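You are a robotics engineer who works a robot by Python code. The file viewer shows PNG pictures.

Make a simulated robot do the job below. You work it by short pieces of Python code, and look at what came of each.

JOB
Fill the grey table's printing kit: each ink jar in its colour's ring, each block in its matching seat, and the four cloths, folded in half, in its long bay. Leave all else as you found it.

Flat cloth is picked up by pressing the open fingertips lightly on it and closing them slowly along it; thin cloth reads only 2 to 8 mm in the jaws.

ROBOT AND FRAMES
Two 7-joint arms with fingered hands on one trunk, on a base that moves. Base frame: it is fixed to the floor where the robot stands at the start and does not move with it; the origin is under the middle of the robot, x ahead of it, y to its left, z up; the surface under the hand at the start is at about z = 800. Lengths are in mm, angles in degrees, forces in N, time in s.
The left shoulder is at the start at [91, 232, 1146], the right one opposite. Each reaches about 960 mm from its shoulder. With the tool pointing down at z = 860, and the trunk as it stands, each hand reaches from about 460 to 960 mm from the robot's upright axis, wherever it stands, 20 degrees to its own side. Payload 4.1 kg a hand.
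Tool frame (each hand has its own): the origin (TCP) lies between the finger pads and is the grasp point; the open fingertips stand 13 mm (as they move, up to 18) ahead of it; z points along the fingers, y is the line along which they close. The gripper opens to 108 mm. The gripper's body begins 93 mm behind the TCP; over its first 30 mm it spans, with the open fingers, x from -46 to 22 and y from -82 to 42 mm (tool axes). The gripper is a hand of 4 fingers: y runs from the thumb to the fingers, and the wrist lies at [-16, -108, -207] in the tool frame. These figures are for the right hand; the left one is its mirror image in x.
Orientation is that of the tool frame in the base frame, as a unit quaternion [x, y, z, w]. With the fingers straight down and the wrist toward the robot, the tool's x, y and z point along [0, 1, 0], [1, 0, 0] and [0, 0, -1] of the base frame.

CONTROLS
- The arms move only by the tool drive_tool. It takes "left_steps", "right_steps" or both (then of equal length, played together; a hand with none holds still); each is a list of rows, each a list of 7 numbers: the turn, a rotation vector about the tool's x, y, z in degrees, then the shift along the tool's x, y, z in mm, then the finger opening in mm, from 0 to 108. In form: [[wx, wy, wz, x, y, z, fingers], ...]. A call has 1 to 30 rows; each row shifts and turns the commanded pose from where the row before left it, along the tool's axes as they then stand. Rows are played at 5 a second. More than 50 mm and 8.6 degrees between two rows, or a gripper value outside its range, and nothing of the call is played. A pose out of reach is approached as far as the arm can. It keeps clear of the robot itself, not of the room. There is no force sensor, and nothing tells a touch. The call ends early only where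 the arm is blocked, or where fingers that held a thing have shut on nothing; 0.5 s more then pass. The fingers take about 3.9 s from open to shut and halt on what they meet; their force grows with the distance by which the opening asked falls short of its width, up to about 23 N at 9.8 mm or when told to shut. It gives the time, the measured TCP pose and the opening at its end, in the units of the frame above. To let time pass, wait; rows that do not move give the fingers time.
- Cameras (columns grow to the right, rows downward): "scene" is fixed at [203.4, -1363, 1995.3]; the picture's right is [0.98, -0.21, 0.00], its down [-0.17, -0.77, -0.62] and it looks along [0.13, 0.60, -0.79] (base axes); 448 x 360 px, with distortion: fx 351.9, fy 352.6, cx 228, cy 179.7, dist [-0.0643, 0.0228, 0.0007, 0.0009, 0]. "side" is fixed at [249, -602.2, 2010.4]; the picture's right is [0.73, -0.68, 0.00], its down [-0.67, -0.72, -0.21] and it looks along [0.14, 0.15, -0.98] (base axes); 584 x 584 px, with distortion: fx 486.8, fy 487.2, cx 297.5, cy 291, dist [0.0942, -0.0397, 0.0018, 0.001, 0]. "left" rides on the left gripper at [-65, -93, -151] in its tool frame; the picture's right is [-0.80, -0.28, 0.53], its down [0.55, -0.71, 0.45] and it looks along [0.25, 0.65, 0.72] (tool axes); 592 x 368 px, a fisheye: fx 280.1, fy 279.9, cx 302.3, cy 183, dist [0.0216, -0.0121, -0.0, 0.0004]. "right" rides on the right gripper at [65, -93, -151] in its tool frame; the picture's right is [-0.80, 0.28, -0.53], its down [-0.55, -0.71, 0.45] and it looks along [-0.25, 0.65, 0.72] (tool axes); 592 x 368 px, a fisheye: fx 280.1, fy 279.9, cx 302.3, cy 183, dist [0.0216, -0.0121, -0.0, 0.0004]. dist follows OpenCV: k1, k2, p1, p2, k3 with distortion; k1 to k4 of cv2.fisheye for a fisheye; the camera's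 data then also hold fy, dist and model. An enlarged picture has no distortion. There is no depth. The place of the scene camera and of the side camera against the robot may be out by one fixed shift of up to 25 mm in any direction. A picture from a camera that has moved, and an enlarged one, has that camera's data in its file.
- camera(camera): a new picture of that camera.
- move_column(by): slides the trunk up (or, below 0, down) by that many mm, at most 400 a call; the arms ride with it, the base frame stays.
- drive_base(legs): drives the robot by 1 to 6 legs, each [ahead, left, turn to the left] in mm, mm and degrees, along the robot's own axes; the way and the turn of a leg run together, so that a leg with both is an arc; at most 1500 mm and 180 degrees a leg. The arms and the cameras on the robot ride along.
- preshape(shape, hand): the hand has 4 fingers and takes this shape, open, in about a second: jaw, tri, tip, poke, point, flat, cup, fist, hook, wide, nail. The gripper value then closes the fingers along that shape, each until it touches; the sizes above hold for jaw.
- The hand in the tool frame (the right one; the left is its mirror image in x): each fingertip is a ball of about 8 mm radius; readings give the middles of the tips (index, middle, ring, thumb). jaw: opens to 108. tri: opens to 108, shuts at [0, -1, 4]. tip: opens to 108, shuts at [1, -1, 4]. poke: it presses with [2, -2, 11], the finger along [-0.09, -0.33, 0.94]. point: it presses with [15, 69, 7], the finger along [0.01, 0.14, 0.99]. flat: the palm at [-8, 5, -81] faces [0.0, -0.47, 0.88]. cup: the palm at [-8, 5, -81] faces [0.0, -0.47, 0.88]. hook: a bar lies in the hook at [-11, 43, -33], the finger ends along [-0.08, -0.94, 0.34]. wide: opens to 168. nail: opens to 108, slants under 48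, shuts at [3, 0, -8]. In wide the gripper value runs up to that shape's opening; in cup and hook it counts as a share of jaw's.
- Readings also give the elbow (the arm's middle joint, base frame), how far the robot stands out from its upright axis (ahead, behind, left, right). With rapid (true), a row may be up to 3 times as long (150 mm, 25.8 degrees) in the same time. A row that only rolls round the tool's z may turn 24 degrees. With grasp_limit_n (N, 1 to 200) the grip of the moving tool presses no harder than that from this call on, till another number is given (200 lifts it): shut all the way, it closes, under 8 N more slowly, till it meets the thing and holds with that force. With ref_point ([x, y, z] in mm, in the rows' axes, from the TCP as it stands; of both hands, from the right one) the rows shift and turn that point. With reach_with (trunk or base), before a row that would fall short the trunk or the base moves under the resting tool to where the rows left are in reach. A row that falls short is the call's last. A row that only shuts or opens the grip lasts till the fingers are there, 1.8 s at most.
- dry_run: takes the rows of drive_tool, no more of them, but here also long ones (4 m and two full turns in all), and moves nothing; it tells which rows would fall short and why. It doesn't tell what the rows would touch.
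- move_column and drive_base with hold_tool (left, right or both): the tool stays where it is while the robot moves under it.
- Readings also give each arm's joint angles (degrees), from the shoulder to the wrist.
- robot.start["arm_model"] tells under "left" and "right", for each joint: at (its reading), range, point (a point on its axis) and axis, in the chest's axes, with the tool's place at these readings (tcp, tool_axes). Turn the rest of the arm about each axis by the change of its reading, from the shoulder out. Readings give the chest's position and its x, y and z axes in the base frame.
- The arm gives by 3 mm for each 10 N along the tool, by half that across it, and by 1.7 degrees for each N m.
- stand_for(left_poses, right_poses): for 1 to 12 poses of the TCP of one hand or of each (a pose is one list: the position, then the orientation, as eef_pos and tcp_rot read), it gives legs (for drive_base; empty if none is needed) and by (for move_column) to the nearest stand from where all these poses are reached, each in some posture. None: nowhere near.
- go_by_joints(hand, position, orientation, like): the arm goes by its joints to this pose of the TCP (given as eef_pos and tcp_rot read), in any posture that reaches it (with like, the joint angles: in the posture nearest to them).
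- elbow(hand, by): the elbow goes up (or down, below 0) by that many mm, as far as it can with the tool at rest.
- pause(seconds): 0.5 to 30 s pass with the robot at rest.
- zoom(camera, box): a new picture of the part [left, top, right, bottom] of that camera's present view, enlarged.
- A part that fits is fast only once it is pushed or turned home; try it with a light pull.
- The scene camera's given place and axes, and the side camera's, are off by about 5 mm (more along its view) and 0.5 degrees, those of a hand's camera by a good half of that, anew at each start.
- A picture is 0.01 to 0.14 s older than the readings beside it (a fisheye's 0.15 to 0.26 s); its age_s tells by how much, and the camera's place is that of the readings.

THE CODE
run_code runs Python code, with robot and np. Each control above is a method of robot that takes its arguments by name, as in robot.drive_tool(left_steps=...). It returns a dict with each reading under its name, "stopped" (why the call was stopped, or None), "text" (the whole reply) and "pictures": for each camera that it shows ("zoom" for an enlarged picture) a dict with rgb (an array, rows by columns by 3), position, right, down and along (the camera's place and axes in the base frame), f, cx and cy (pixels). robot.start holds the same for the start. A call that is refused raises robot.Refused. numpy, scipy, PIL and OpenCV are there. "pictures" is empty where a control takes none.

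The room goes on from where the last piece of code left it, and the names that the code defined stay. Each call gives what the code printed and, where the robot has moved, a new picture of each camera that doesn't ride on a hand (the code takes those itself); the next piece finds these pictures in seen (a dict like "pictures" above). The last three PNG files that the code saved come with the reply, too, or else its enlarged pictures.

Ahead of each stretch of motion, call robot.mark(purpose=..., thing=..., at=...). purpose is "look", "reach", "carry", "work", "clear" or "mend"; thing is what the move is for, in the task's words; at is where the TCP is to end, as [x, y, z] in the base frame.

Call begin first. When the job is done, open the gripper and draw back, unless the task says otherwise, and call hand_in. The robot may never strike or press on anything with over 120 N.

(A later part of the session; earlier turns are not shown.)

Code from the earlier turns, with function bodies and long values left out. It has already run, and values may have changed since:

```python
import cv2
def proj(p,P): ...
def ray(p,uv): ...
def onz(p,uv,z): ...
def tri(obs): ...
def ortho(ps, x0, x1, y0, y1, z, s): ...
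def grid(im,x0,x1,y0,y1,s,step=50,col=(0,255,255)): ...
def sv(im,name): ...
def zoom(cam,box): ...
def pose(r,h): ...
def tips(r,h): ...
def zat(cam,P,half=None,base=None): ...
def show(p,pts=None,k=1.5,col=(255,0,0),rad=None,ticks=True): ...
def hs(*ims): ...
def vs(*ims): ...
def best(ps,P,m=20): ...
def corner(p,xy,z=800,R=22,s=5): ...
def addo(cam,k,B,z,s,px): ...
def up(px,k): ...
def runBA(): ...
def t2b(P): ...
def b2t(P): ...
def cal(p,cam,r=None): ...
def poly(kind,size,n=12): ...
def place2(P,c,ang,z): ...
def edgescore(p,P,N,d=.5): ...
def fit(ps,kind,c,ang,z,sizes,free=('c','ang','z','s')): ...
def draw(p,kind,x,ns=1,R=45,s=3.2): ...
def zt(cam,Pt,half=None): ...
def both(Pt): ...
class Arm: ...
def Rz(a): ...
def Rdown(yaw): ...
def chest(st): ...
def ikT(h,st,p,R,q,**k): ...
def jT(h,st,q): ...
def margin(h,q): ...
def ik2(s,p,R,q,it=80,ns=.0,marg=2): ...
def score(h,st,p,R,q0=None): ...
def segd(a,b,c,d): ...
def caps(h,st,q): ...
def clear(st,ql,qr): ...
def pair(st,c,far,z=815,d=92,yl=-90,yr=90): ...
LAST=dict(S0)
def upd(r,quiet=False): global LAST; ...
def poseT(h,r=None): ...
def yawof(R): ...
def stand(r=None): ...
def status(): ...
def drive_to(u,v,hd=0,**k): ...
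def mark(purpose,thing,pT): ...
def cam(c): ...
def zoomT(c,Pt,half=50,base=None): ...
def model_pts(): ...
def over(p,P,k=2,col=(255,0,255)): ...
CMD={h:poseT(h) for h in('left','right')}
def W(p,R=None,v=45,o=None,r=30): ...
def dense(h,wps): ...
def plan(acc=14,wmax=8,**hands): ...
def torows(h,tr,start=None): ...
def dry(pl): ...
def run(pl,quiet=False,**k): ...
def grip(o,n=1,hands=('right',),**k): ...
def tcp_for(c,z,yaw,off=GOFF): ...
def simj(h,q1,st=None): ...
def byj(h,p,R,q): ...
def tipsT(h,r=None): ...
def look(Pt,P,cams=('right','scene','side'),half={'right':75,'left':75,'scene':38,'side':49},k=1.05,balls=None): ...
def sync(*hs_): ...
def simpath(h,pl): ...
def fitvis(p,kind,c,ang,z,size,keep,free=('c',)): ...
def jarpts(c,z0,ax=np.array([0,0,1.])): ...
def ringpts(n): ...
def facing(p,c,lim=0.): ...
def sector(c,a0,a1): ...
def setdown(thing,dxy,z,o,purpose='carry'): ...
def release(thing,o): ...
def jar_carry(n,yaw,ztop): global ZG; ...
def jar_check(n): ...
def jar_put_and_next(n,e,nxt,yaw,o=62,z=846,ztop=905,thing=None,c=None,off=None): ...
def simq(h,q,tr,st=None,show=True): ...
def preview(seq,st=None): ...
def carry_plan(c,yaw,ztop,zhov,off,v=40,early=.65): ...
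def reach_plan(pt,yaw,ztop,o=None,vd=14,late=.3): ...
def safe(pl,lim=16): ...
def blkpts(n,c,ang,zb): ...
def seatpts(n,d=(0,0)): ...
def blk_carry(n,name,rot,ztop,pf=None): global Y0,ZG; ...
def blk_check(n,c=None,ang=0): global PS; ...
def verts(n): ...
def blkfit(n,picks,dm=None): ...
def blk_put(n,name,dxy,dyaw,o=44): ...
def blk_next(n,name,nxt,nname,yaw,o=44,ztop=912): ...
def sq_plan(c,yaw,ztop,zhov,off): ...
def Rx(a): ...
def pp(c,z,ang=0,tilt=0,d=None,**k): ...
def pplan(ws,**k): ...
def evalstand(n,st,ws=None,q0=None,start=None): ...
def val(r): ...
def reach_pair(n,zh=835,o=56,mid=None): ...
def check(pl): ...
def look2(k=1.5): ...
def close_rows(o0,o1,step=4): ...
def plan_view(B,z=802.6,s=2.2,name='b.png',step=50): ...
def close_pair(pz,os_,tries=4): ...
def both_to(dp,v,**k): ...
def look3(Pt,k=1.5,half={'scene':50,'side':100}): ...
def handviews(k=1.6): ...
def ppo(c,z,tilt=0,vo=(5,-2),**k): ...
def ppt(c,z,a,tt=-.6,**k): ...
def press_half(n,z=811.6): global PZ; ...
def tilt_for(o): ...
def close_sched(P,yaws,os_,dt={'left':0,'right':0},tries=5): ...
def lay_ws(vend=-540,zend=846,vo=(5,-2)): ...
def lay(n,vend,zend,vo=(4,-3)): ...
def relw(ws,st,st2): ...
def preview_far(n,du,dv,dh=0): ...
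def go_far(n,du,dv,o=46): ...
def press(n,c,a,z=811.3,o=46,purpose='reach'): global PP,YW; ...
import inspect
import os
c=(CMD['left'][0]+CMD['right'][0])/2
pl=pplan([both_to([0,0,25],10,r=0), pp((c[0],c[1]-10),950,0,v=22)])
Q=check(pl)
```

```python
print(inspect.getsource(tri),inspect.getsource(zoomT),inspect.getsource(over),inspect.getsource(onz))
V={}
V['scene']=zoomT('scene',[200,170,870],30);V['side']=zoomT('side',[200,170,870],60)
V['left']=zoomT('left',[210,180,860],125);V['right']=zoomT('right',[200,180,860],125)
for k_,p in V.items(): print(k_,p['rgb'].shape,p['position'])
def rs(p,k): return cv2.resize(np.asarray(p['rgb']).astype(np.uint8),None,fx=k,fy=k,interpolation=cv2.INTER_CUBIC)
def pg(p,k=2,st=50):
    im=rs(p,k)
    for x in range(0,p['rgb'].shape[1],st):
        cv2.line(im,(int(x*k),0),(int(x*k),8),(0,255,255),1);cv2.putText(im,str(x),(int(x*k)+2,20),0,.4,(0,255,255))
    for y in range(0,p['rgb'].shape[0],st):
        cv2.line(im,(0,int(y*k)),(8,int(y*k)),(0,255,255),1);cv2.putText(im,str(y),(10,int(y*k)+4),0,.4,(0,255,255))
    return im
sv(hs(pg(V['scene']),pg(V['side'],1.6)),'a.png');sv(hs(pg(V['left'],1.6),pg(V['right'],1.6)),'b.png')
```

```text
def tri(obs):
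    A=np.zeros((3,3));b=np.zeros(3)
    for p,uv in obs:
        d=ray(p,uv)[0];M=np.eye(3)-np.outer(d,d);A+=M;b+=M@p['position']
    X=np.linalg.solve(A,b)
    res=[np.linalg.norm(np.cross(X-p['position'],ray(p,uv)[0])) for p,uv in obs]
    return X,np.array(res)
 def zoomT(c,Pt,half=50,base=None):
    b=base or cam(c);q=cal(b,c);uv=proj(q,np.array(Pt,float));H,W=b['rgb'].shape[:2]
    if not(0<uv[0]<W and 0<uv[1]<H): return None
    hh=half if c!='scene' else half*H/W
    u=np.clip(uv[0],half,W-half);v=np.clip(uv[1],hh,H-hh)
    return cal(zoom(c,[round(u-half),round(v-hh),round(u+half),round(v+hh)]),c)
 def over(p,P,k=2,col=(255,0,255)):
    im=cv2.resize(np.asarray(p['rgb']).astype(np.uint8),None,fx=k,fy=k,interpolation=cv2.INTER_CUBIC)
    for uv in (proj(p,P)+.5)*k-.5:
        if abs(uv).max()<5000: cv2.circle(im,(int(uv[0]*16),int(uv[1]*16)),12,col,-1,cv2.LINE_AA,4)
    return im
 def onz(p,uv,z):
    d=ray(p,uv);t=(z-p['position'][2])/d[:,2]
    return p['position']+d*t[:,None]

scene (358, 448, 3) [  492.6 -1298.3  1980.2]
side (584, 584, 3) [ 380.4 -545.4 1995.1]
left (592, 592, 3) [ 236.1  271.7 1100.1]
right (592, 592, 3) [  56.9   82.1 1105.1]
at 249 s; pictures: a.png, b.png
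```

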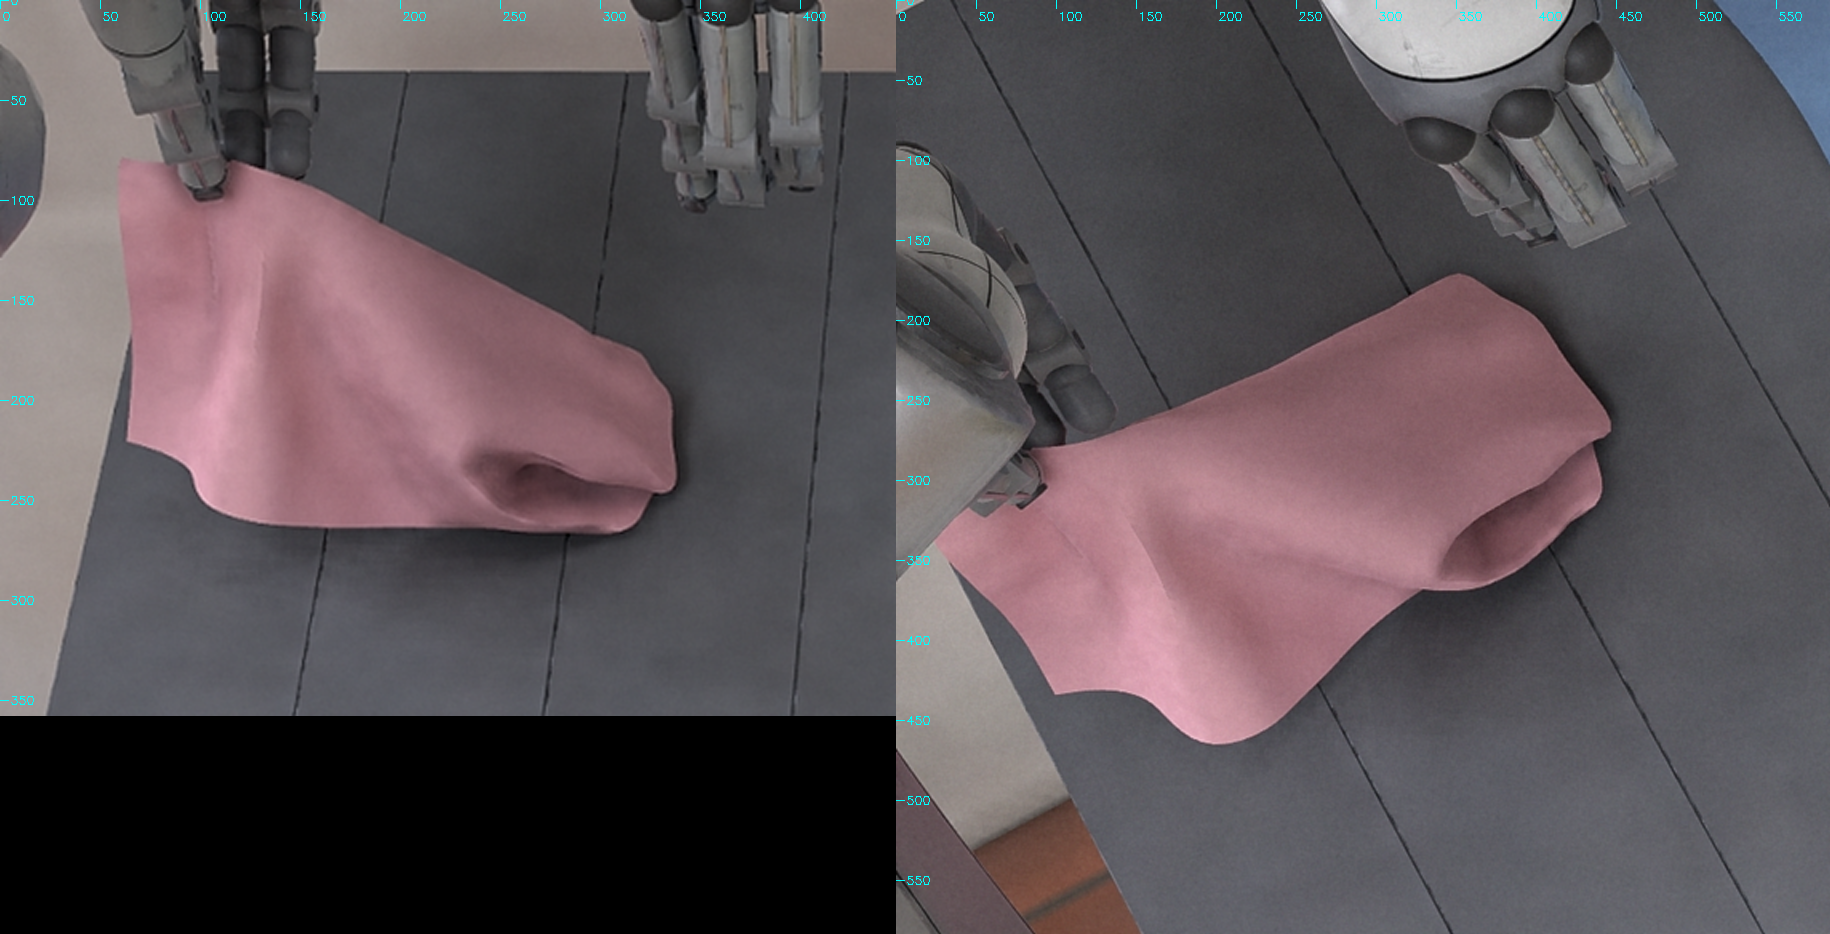

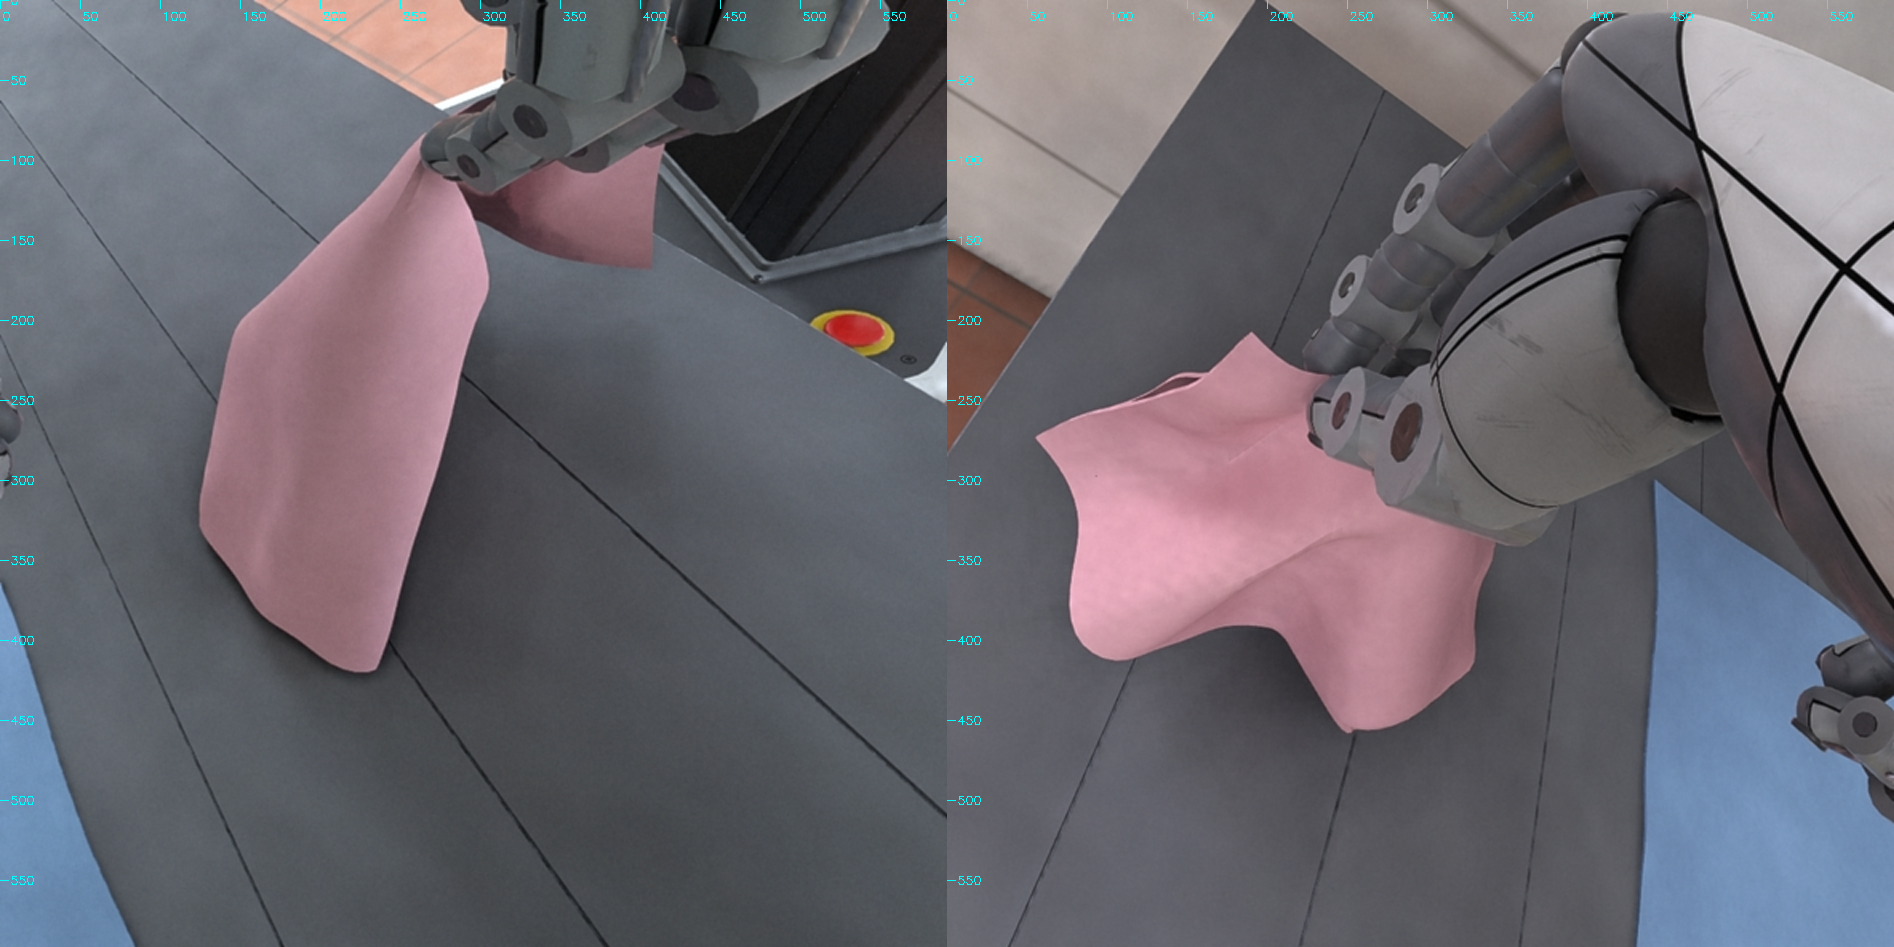

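```python
def T(**o):
    X,res=tri([(V[k],np.array([uv],float)) for k,uv in o.items()]);return X,res
Pn=np.array([125,177,946.])
for n,o in dict(A=dict(scene=(337,244),side=(446,268),left=(125,330)),B=dict(scene=(318,175),side=(353,171),left=(233,418)),C=dict(scene=(335,195),side=(400,197),left=(165,385)),
   nearcorner=dict(scene=(64,220),side=(100,433),right=(56,273)),nearcornerL=dict(left=(406,167),right=(56,273)),flare=dict(scene=(120,258),side=(200,464),right=(105,412)),low=dict(scene=(310,266),side=(440,315),right=(325,420)),dent=dict(scene=(235,232),side=(340,362),right=(250,457))).items():
    X,res=T(**o);print(n,X,res,np.linalg.norm(X-Pn))
ims=[pg(zoomT('scene',[255,170,830],14),2),pg(zoomT('side',[255,180,830],30),1.6)]
sv(hs(*ims),'a.png')
```

```text
A [269.1 183.6 803.4] [0.9 1.  0.2] 202.80120333672014
B [247.3 257.4 807.7] [3.7 3.5 6.8] 201.35271625546372
C [265.4 227.5 812.8] [1.2 1.2 1.5] 200.0025151475612
nearcorner [ 76.6 175.8 830.5] [1.  0.6 1.1] 125.24959870245026
nearcornerL [ 76.2 181.3 814.9] [0.6 0.6] 139.92677650102175
flare [122.5 126.6 840.4] [3.8 6.  3.6] 116.98271006199461
low [256.  167.7 805.9] [ 8.4  8.  16.1] 192.05654049714448
dent [203.3 137.5 847.8] [3.6 0.6 3.1] 131.64198463213697
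at 249 s; pictures: a.png
```

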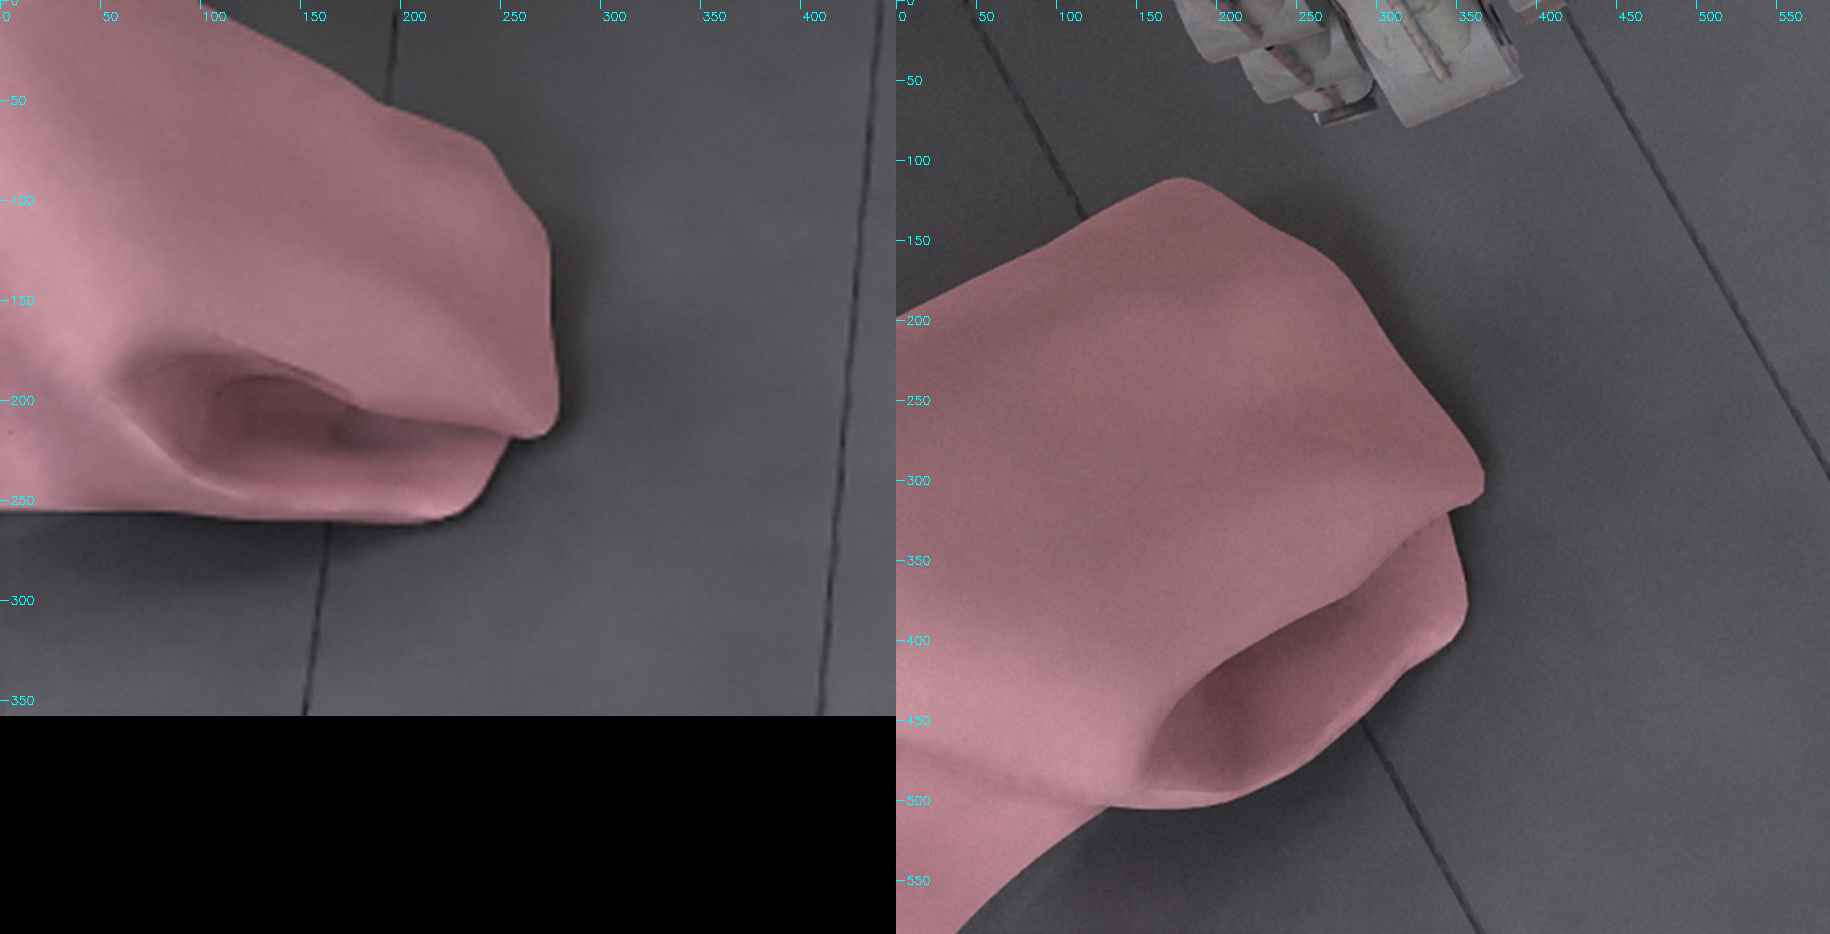

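```python
sync()
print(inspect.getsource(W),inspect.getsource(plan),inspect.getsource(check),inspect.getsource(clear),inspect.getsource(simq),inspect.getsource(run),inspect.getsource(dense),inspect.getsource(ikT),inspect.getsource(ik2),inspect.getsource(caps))
for tgt in ([150,150,1070],[170,120,1070],[140,100,1070]):
    pl=plan(left=[W([350,190,990],None,v=12,o=46)],right=[W(tgt,None,v=22)])
    Q=check(pl);print([min(margin(h,q).min() for q in Q[h]) for h in Q])
```

```text
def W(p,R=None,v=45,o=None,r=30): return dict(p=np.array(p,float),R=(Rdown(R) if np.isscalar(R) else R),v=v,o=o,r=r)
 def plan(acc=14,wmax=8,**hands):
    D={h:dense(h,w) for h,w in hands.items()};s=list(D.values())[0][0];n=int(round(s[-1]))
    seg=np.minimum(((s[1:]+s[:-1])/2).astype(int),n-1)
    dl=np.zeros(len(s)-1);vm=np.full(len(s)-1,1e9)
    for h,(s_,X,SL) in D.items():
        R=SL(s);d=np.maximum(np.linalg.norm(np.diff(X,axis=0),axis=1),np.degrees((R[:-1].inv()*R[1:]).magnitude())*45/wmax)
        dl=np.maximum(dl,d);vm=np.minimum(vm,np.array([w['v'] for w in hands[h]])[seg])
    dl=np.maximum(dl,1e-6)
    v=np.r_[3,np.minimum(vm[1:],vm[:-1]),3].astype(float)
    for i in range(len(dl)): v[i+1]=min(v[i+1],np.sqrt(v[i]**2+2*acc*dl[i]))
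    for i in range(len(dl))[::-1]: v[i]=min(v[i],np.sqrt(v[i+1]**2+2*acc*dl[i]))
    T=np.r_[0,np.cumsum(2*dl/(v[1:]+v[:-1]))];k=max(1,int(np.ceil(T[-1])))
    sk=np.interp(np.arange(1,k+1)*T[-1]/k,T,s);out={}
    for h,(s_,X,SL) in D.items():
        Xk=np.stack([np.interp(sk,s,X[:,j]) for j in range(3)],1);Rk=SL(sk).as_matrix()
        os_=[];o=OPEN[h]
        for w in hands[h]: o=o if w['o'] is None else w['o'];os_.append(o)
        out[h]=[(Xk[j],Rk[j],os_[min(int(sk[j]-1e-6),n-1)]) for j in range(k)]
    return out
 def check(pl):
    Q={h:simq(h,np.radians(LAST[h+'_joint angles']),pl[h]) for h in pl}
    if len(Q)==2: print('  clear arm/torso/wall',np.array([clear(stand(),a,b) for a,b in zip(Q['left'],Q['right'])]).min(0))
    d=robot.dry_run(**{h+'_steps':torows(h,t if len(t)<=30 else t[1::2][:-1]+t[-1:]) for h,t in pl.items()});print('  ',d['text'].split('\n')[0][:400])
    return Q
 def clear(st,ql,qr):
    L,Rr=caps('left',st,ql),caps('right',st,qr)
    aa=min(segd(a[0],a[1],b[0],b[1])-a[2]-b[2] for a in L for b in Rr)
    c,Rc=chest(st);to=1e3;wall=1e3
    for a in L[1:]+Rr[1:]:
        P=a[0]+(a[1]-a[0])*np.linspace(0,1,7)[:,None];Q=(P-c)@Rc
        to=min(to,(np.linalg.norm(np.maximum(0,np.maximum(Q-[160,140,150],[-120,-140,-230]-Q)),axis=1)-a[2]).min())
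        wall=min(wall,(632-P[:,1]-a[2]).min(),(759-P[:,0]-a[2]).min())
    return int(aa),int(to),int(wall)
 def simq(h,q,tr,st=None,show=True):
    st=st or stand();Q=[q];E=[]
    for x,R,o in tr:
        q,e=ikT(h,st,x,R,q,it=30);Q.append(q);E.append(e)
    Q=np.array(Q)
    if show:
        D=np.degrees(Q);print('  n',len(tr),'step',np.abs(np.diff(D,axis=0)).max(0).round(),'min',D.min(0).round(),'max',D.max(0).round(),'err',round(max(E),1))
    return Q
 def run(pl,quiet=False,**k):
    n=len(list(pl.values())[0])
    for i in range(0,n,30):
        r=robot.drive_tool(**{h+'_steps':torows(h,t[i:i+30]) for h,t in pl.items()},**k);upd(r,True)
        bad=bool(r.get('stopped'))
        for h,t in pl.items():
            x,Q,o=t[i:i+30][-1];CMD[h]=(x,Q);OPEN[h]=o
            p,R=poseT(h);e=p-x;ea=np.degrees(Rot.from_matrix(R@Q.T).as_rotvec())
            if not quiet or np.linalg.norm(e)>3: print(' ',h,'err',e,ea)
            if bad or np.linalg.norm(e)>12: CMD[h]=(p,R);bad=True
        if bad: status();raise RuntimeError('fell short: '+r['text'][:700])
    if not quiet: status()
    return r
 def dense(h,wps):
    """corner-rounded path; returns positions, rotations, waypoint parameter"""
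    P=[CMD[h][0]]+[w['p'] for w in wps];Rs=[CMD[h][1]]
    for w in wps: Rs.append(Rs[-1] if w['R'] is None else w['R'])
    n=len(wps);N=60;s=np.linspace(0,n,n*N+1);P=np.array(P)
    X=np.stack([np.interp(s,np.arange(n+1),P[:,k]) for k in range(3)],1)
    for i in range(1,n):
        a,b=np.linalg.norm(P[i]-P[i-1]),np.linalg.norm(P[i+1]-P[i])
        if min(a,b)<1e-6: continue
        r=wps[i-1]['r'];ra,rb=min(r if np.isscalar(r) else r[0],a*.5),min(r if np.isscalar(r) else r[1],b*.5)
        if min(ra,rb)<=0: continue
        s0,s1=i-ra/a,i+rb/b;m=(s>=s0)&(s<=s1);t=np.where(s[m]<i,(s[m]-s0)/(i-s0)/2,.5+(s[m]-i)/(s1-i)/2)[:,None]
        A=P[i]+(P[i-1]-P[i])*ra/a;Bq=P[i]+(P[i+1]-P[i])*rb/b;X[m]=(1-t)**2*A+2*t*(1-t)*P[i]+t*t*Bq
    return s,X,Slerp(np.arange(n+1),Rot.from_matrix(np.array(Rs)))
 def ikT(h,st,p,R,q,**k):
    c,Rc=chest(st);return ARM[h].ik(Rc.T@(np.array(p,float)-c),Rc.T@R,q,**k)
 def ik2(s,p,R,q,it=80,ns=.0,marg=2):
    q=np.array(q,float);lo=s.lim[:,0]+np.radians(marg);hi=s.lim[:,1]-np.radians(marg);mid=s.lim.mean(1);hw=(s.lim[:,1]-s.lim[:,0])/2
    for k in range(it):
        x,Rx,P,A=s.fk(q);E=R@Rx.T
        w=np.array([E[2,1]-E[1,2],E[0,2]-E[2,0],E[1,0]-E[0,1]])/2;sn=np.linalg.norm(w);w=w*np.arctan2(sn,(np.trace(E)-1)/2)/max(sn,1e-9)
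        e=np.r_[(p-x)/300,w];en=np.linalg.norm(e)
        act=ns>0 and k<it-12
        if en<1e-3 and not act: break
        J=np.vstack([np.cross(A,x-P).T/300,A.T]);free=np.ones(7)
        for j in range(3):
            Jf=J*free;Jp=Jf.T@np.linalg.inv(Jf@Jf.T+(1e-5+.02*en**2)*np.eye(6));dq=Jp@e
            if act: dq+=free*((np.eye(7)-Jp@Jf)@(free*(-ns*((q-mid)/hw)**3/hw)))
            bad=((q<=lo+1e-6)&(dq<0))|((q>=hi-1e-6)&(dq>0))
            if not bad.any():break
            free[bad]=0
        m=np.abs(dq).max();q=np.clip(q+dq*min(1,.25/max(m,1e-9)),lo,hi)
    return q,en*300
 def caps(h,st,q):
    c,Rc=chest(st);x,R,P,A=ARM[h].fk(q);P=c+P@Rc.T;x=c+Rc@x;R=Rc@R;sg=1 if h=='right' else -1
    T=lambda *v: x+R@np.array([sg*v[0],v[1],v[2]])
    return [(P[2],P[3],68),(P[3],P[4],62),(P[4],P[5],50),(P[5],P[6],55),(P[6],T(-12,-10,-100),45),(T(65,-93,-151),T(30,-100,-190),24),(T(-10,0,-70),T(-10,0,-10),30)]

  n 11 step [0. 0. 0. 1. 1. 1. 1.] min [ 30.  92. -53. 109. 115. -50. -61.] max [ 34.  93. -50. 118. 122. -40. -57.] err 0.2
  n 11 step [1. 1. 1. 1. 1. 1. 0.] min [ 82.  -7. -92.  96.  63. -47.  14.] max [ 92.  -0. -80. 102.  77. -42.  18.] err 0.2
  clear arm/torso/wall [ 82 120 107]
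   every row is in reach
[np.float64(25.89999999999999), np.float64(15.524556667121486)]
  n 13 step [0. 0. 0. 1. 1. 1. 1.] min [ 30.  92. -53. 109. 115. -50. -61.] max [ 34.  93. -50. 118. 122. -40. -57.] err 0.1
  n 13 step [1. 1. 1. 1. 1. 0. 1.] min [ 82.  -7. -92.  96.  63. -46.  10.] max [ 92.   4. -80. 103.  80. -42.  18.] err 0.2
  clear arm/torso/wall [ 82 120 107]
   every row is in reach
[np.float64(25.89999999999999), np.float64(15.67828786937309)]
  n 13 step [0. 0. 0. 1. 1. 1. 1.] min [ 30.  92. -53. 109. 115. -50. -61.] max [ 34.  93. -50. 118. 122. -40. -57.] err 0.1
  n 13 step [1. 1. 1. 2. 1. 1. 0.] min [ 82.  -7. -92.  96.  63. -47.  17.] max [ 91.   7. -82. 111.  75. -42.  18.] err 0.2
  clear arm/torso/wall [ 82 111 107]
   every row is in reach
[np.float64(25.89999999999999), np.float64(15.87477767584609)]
at 249 s; pictures: scene, side
```

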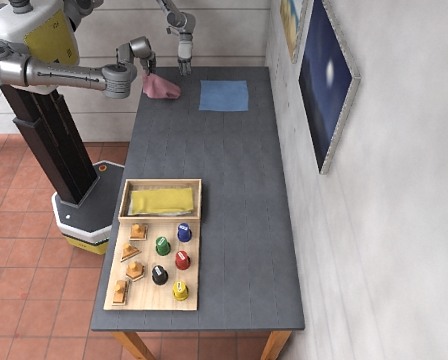

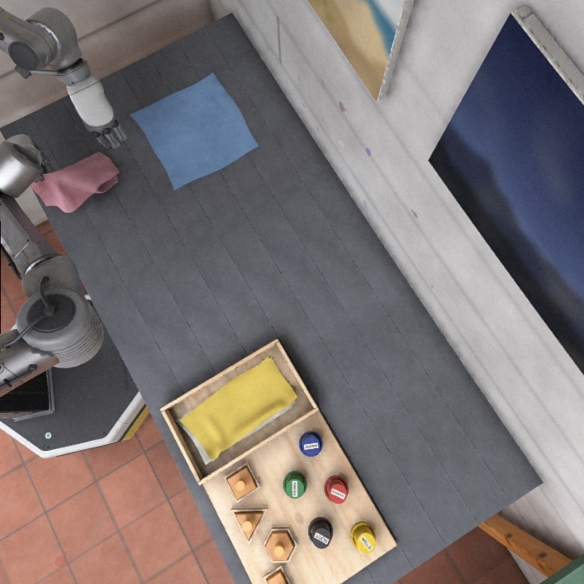

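```python
pl=plan(left=[W(CMD['left'][0],None,v=12,o=46)],right=[W([170,120,1068],None,v=20)])
Q=check(pl)
mark('mend','pink cloth',[170,120,1068])
r=run(pl)
def views(Pt,hf=(36,70,130,130)):
    global V
    V={c:zoomT(c,Pt,h_) for c,h_ in zip(('scene','side','left','right'),hf)}
    sv(hs(pg(V['scene']),pg(V['side'],1.6)),'a.png')
    ims=[pg(V[c],1.6) for c in('left','right') if V[c] is not None]
    if ims: sv(hs(*ims),'b.png')
views([170,120,940])
```

```text
n 12 step [1. 0. 0. 0. 1. 0. 1.] min [ 29.  93. -53. 118. 115. -40. -58.] max [ 30.  93. -53. 118. 116. -40. -57.] err 0.1
  n 12 step [1. 1. 1. 1. 2. 0. 1.] min [ 82.  -7. -92.  96.  63. -46.  10.] max [ 92.   4. -81. 103.  80. -42.  18.] err 0.2
  clear arm/torso/wall [ 75 120 106]
   every row is in reach
  left err [-0.2 -0.2 -0.1] [ 0. -0. -0.]
  right err [-0.1  0.1 -0.2] [0.1 0.  0.1]
t 252.3 stand [-266.2  -69.1  -19.1 1309.5]
  left [299.4 176.8 950. ] yaw -90.6 z [-0.1  0.3] open 44.6 q [ 30.  93. -53. 118. 115. -40. -57.] elb [  77.  465. 1332.]
  right [ 169.9  120.1 1067.8] yaw 89.9 z [0.1 0. ] open 0.8 q [ 94.   5. -83. 103.  81. -43.  11.] elb [ 127. -326. 1331.]
at 253 s; pictures: scene, side, a.png, b.png
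```

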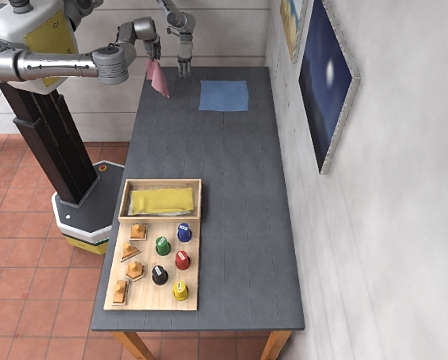

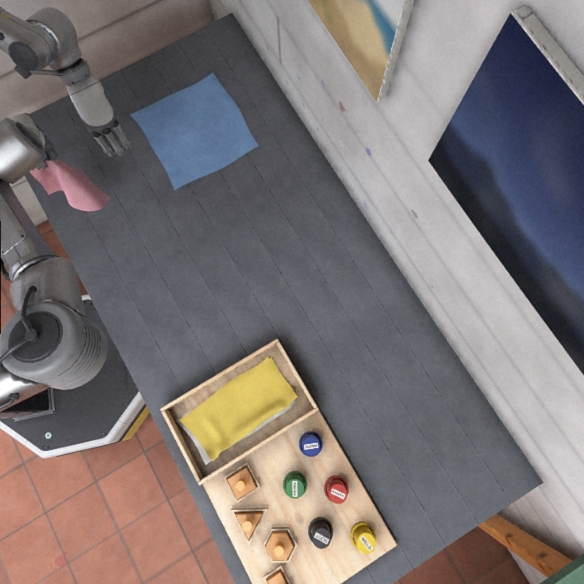

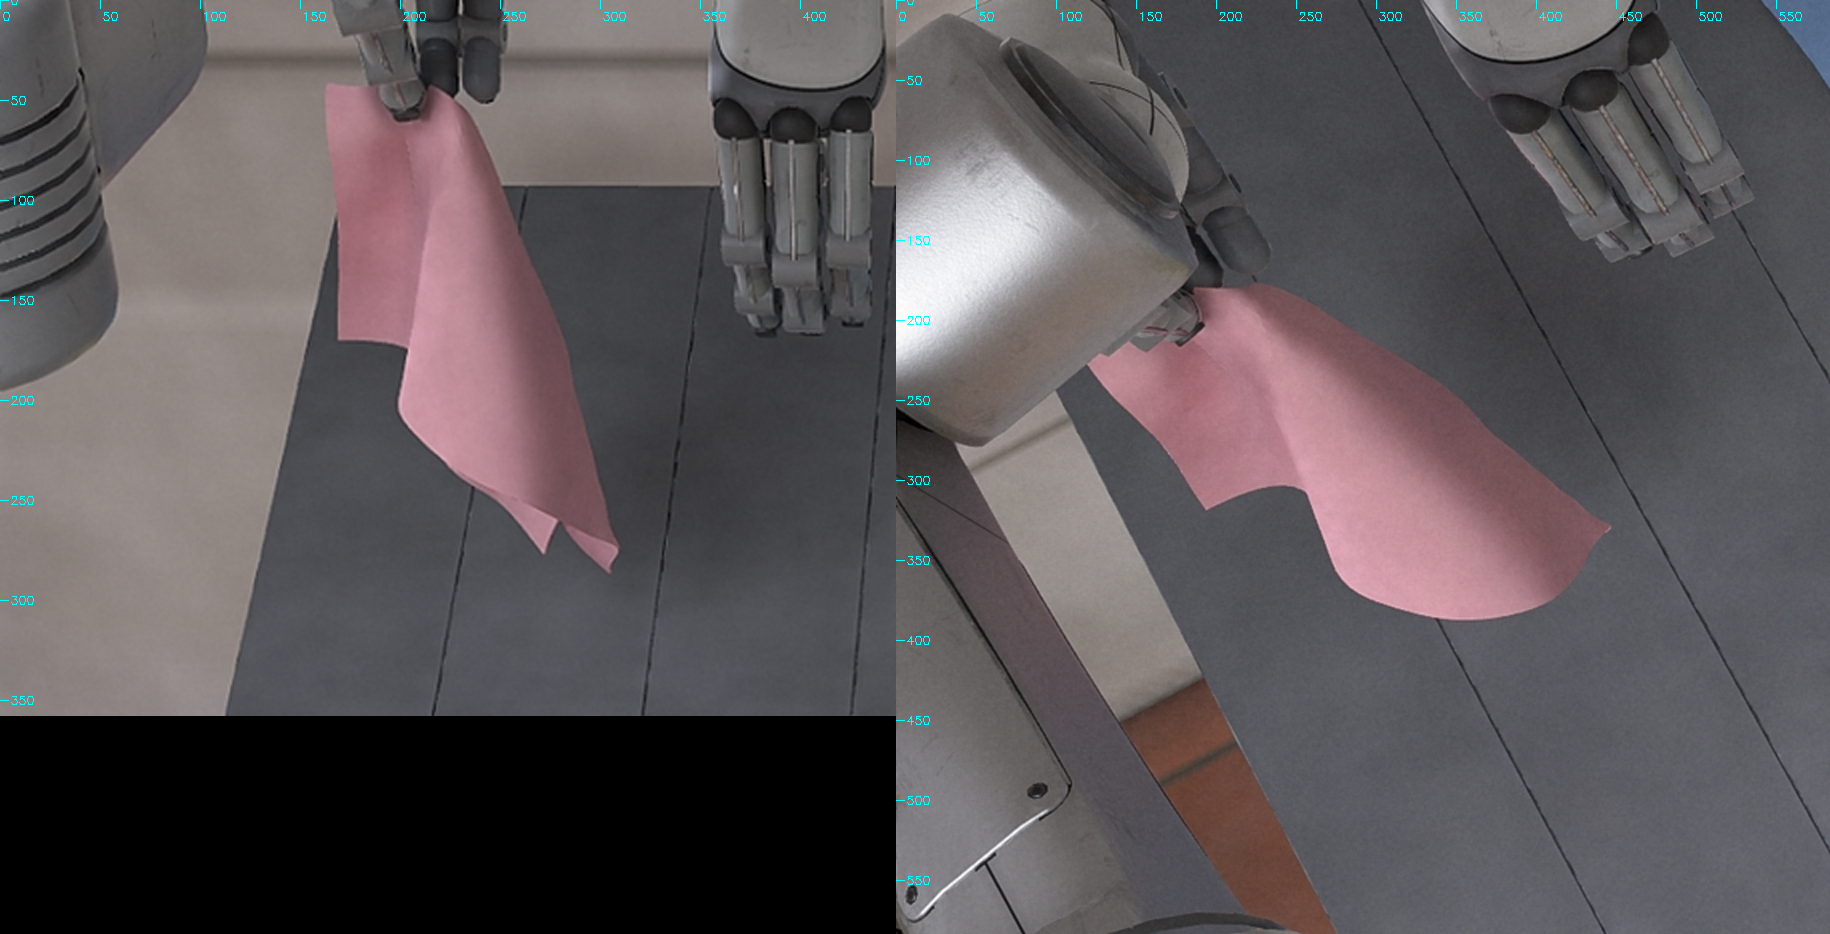

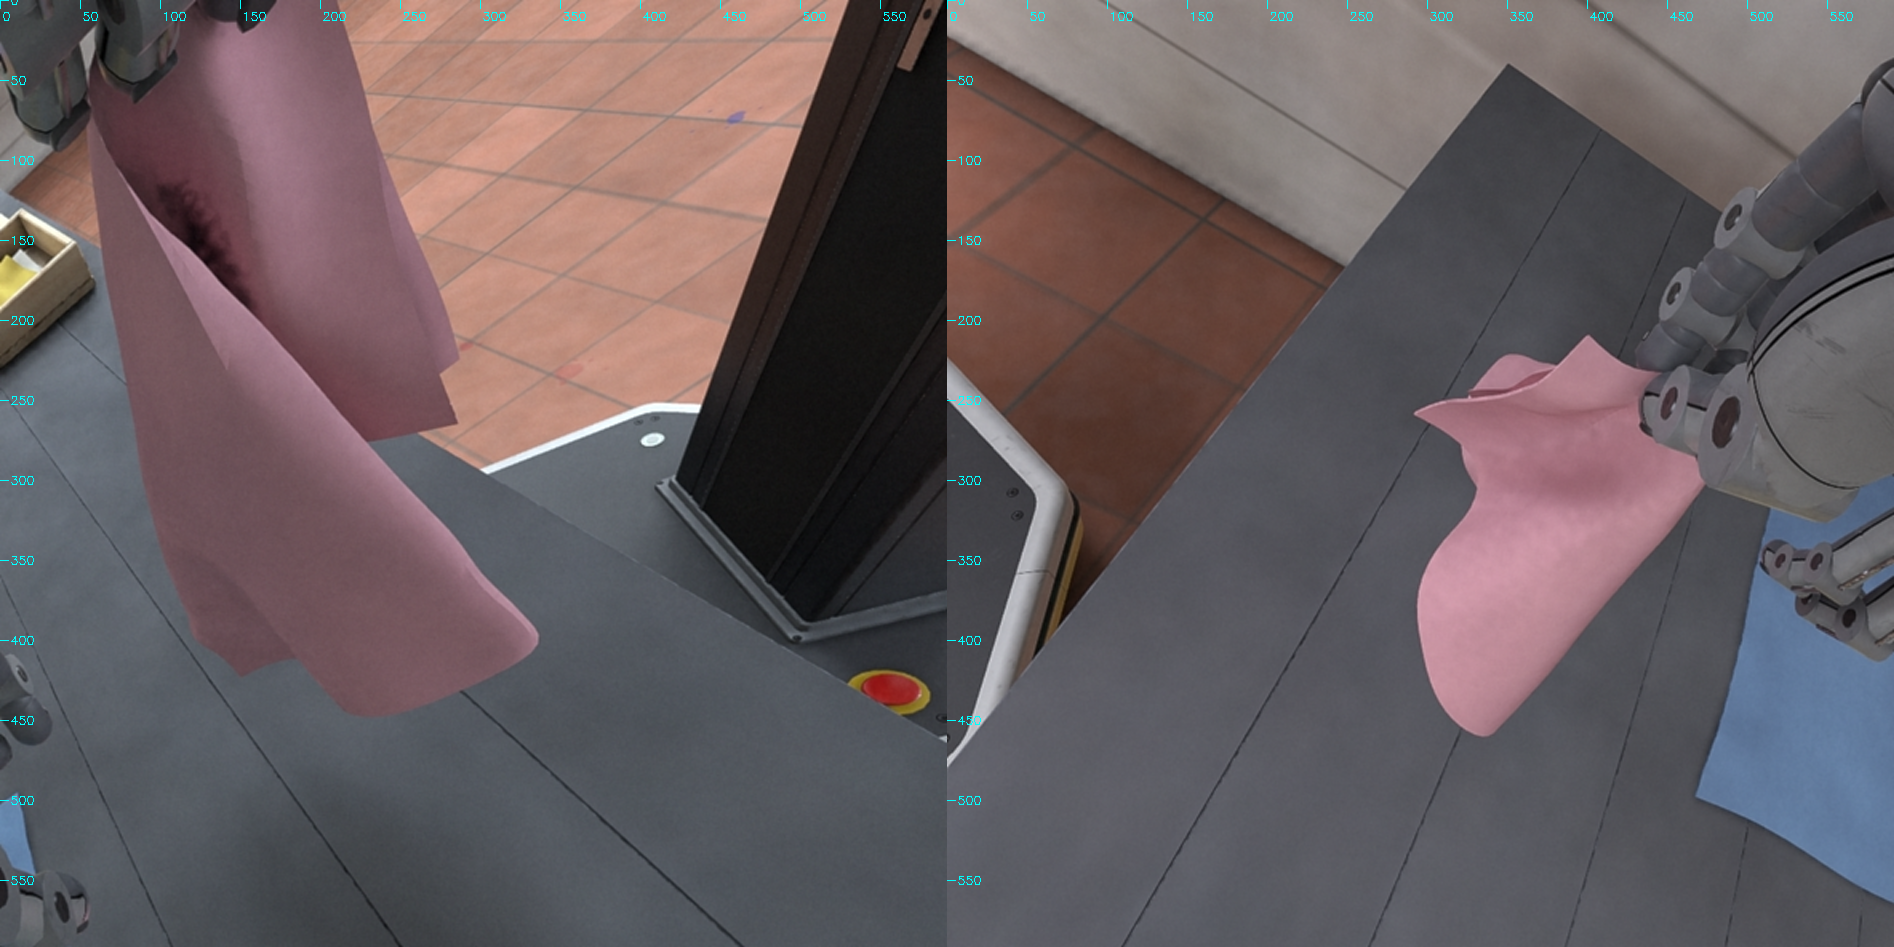

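```python
for n,o in dict(c1=dict(scene=(305,286),side=(446,330),left=(151,422)),nr=dict(scene=(169,220),side=(194,318),right=(292,258)),nr2=dict(scene=(169,220),left=(287,223)),nr3=dict(scene=(169,220),left=(285,265)),bulge=dict(scene=(309,275),left=(122,398),side=(446,330))).items():
    X,res=T(**o);print(n,X,res,np.linalg.norm(X-[170,120,1064]))
V0=V
Vz={c:zoomT(c,[215,110,865],h_) for c,h_ in zip(('scene','side','left'),(15,32,70))}
sv(hs(pg(Vz['scene']),pg(Vz['side'],1.6)),'a.png')
im=pg(Vz['left'],1.6);sv(np.clip((im.astype(float)-60)*2.2,0,255).astype(np.uint8),'b.png')
```

```text
c1 [221.1 110.1 843.1] [0.7 3.1 2.9] 226.9620760200676
nr [116.6 148.  892.9] [10.4 11.9  9.9] 181.44013726358992
nr2 [113.8 102.1 922.8] [10.2 10.2] 153.05218451949975
nr3 [116.6 113.1 909.9] [3.1 3.1] 163.28244455136317
bulge [227.4  94.8 868. ] [1.3 1.4 0.3] 205.77110925222289
at 255 s; pictures: a.png, b.png
```

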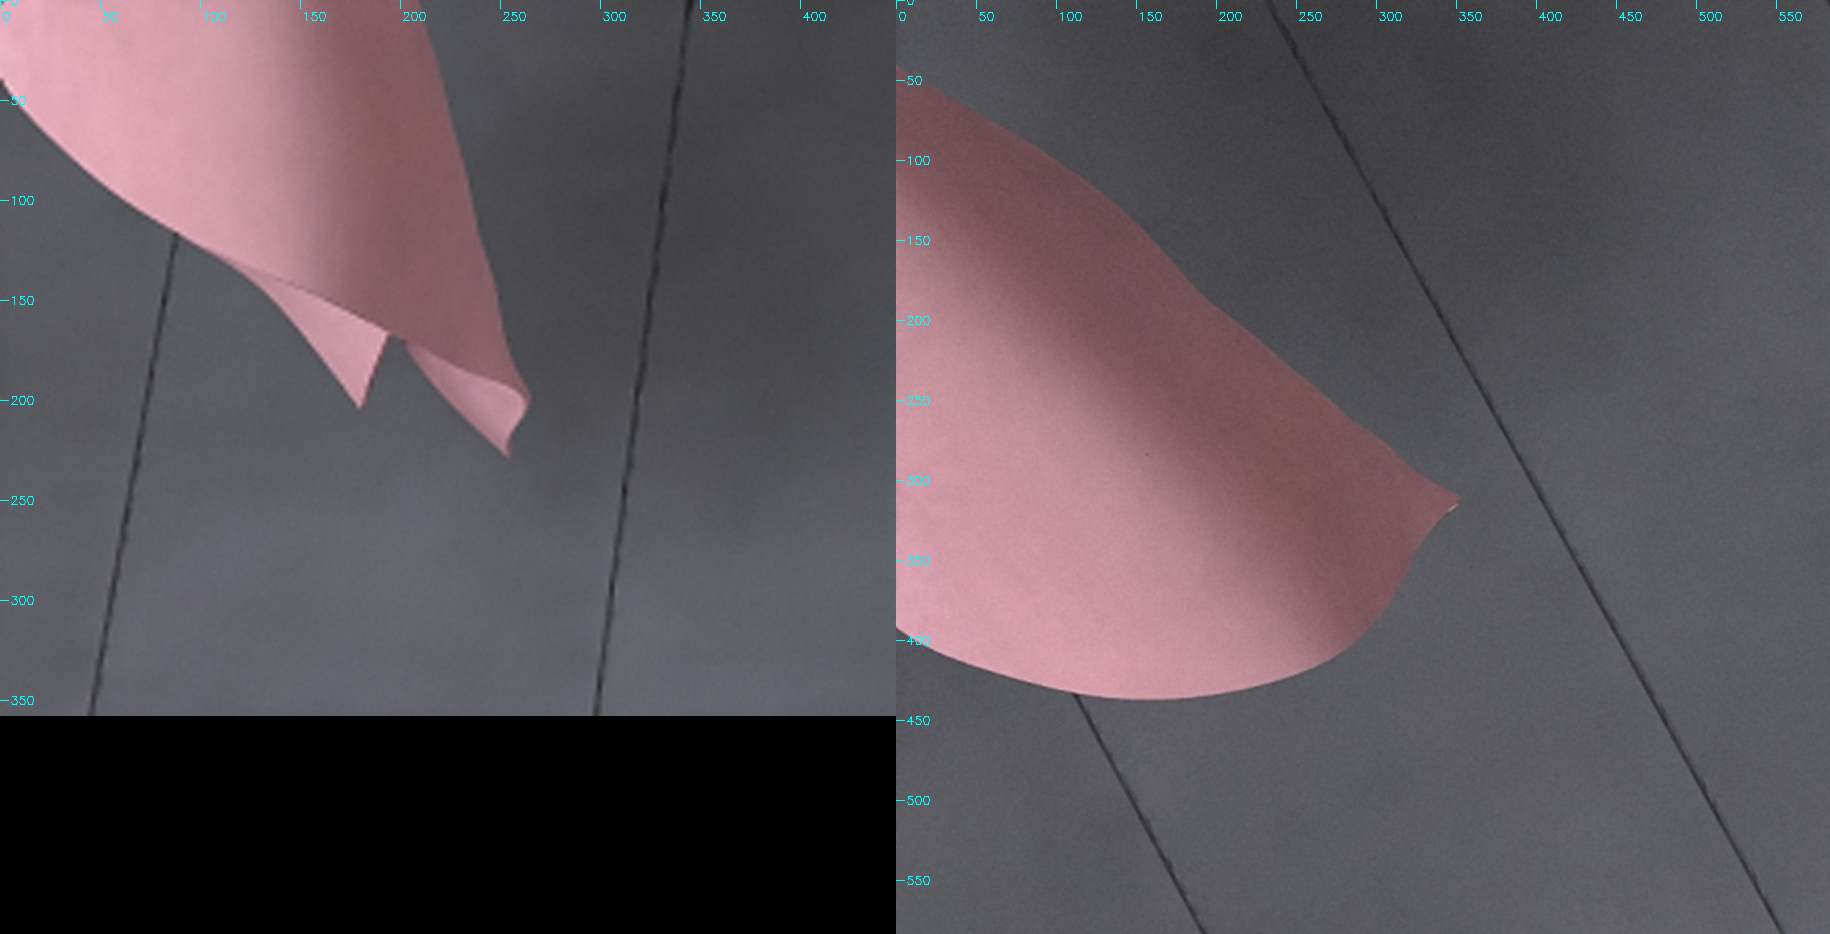

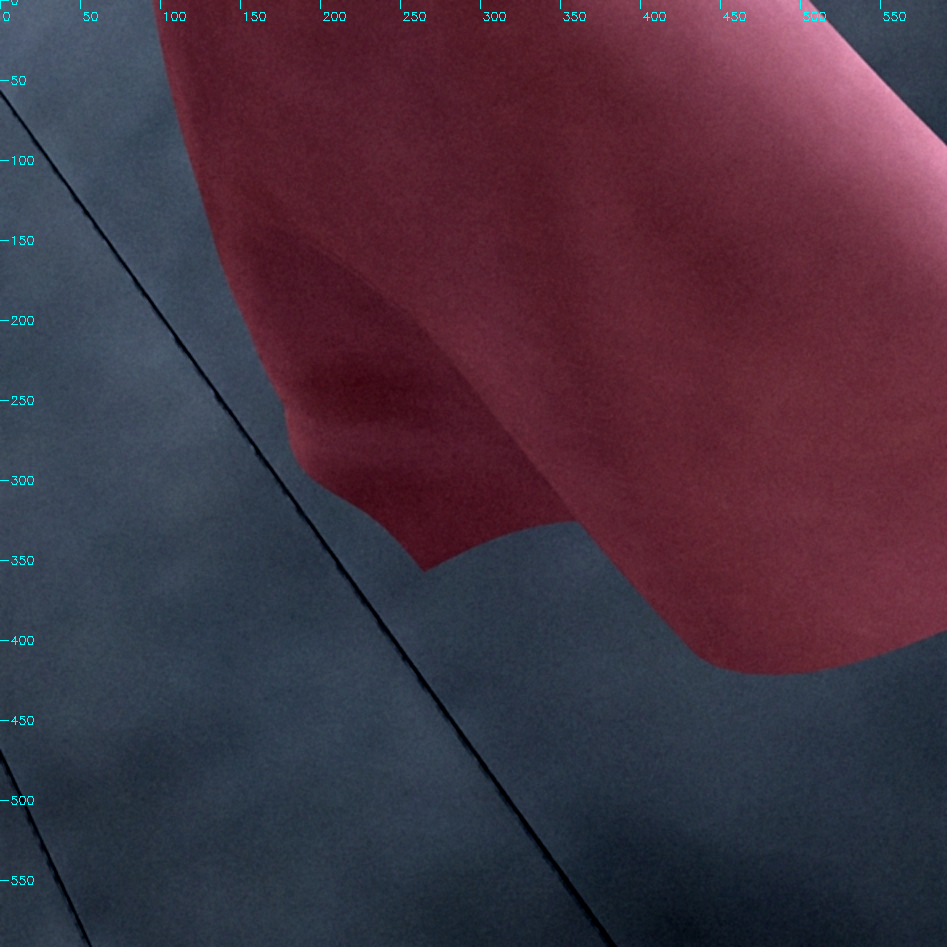

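```python
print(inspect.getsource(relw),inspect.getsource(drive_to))
st=stand();stA=(-198,-173,st[2],st[3])
sh=np.array([stA[0]-st[0],stA[1]-st[1],0])
def rel(ws): return [dict(w,p=w['p']-sh) for w in ws]
def drag_ws(u0,v0):
    R=[W([u0,v0,1045],90,v=36,r=(40,15)),W([u0,v0+45,1010],90,v=18,r=40),W([u0,v0+160,945],90,v=24,r=60),W([u0,v0+245,850],90,v=22)]
    L=[W([400,20,960],-90,v=36),W([415,-10,962],-90,v=36),W([425,-60,962],-90,v=36),W([425,-100,950],-90,v=36)]
    return L,R
for u0,v0 in((220,-200),(220,-240),(200,-220)):
    L,R=drag_ws(u0,v0);pl=plan(left=rel(L),right=rel(R))
    Q={h:simq(h,np.radians(LAST[h+'_joint angles']),pl[h]) for h in pl}
    print(np.array([clear(stA,a_,b_) for a_,b_ in zip(Q['left'],Q['right'])]).min(0),[min(margin(h,q).min() for q in Q[h]) for h in Q])
```

```text
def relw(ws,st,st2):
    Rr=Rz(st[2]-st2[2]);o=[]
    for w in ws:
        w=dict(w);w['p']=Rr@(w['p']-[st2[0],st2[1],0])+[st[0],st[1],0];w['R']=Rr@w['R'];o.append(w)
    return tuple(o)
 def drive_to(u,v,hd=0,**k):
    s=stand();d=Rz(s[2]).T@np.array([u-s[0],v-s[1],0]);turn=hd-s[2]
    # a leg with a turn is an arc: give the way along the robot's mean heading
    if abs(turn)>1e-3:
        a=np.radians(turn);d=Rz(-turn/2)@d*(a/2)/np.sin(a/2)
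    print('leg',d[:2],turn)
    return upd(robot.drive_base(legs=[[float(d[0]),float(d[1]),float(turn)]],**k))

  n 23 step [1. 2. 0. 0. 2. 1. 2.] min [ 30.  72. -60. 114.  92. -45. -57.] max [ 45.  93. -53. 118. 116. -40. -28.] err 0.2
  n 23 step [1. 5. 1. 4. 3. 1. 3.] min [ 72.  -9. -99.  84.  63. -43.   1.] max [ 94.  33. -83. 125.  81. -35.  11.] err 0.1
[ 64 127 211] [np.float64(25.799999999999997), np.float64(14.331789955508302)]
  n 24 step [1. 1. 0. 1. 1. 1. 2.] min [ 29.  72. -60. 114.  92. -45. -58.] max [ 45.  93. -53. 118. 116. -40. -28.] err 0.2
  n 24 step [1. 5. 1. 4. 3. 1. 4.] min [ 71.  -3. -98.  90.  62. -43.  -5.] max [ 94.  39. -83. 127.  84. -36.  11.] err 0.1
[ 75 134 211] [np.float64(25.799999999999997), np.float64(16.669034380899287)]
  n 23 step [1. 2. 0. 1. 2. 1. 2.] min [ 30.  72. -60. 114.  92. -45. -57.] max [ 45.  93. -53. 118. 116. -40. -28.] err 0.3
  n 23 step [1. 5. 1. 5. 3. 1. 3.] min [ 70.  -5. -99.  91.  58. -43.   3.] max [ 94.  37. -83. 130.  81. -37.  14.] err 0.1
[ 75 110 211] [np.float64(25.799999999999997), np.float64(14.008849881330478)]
at 255 s; pictures: none, as the robot has not moved
```

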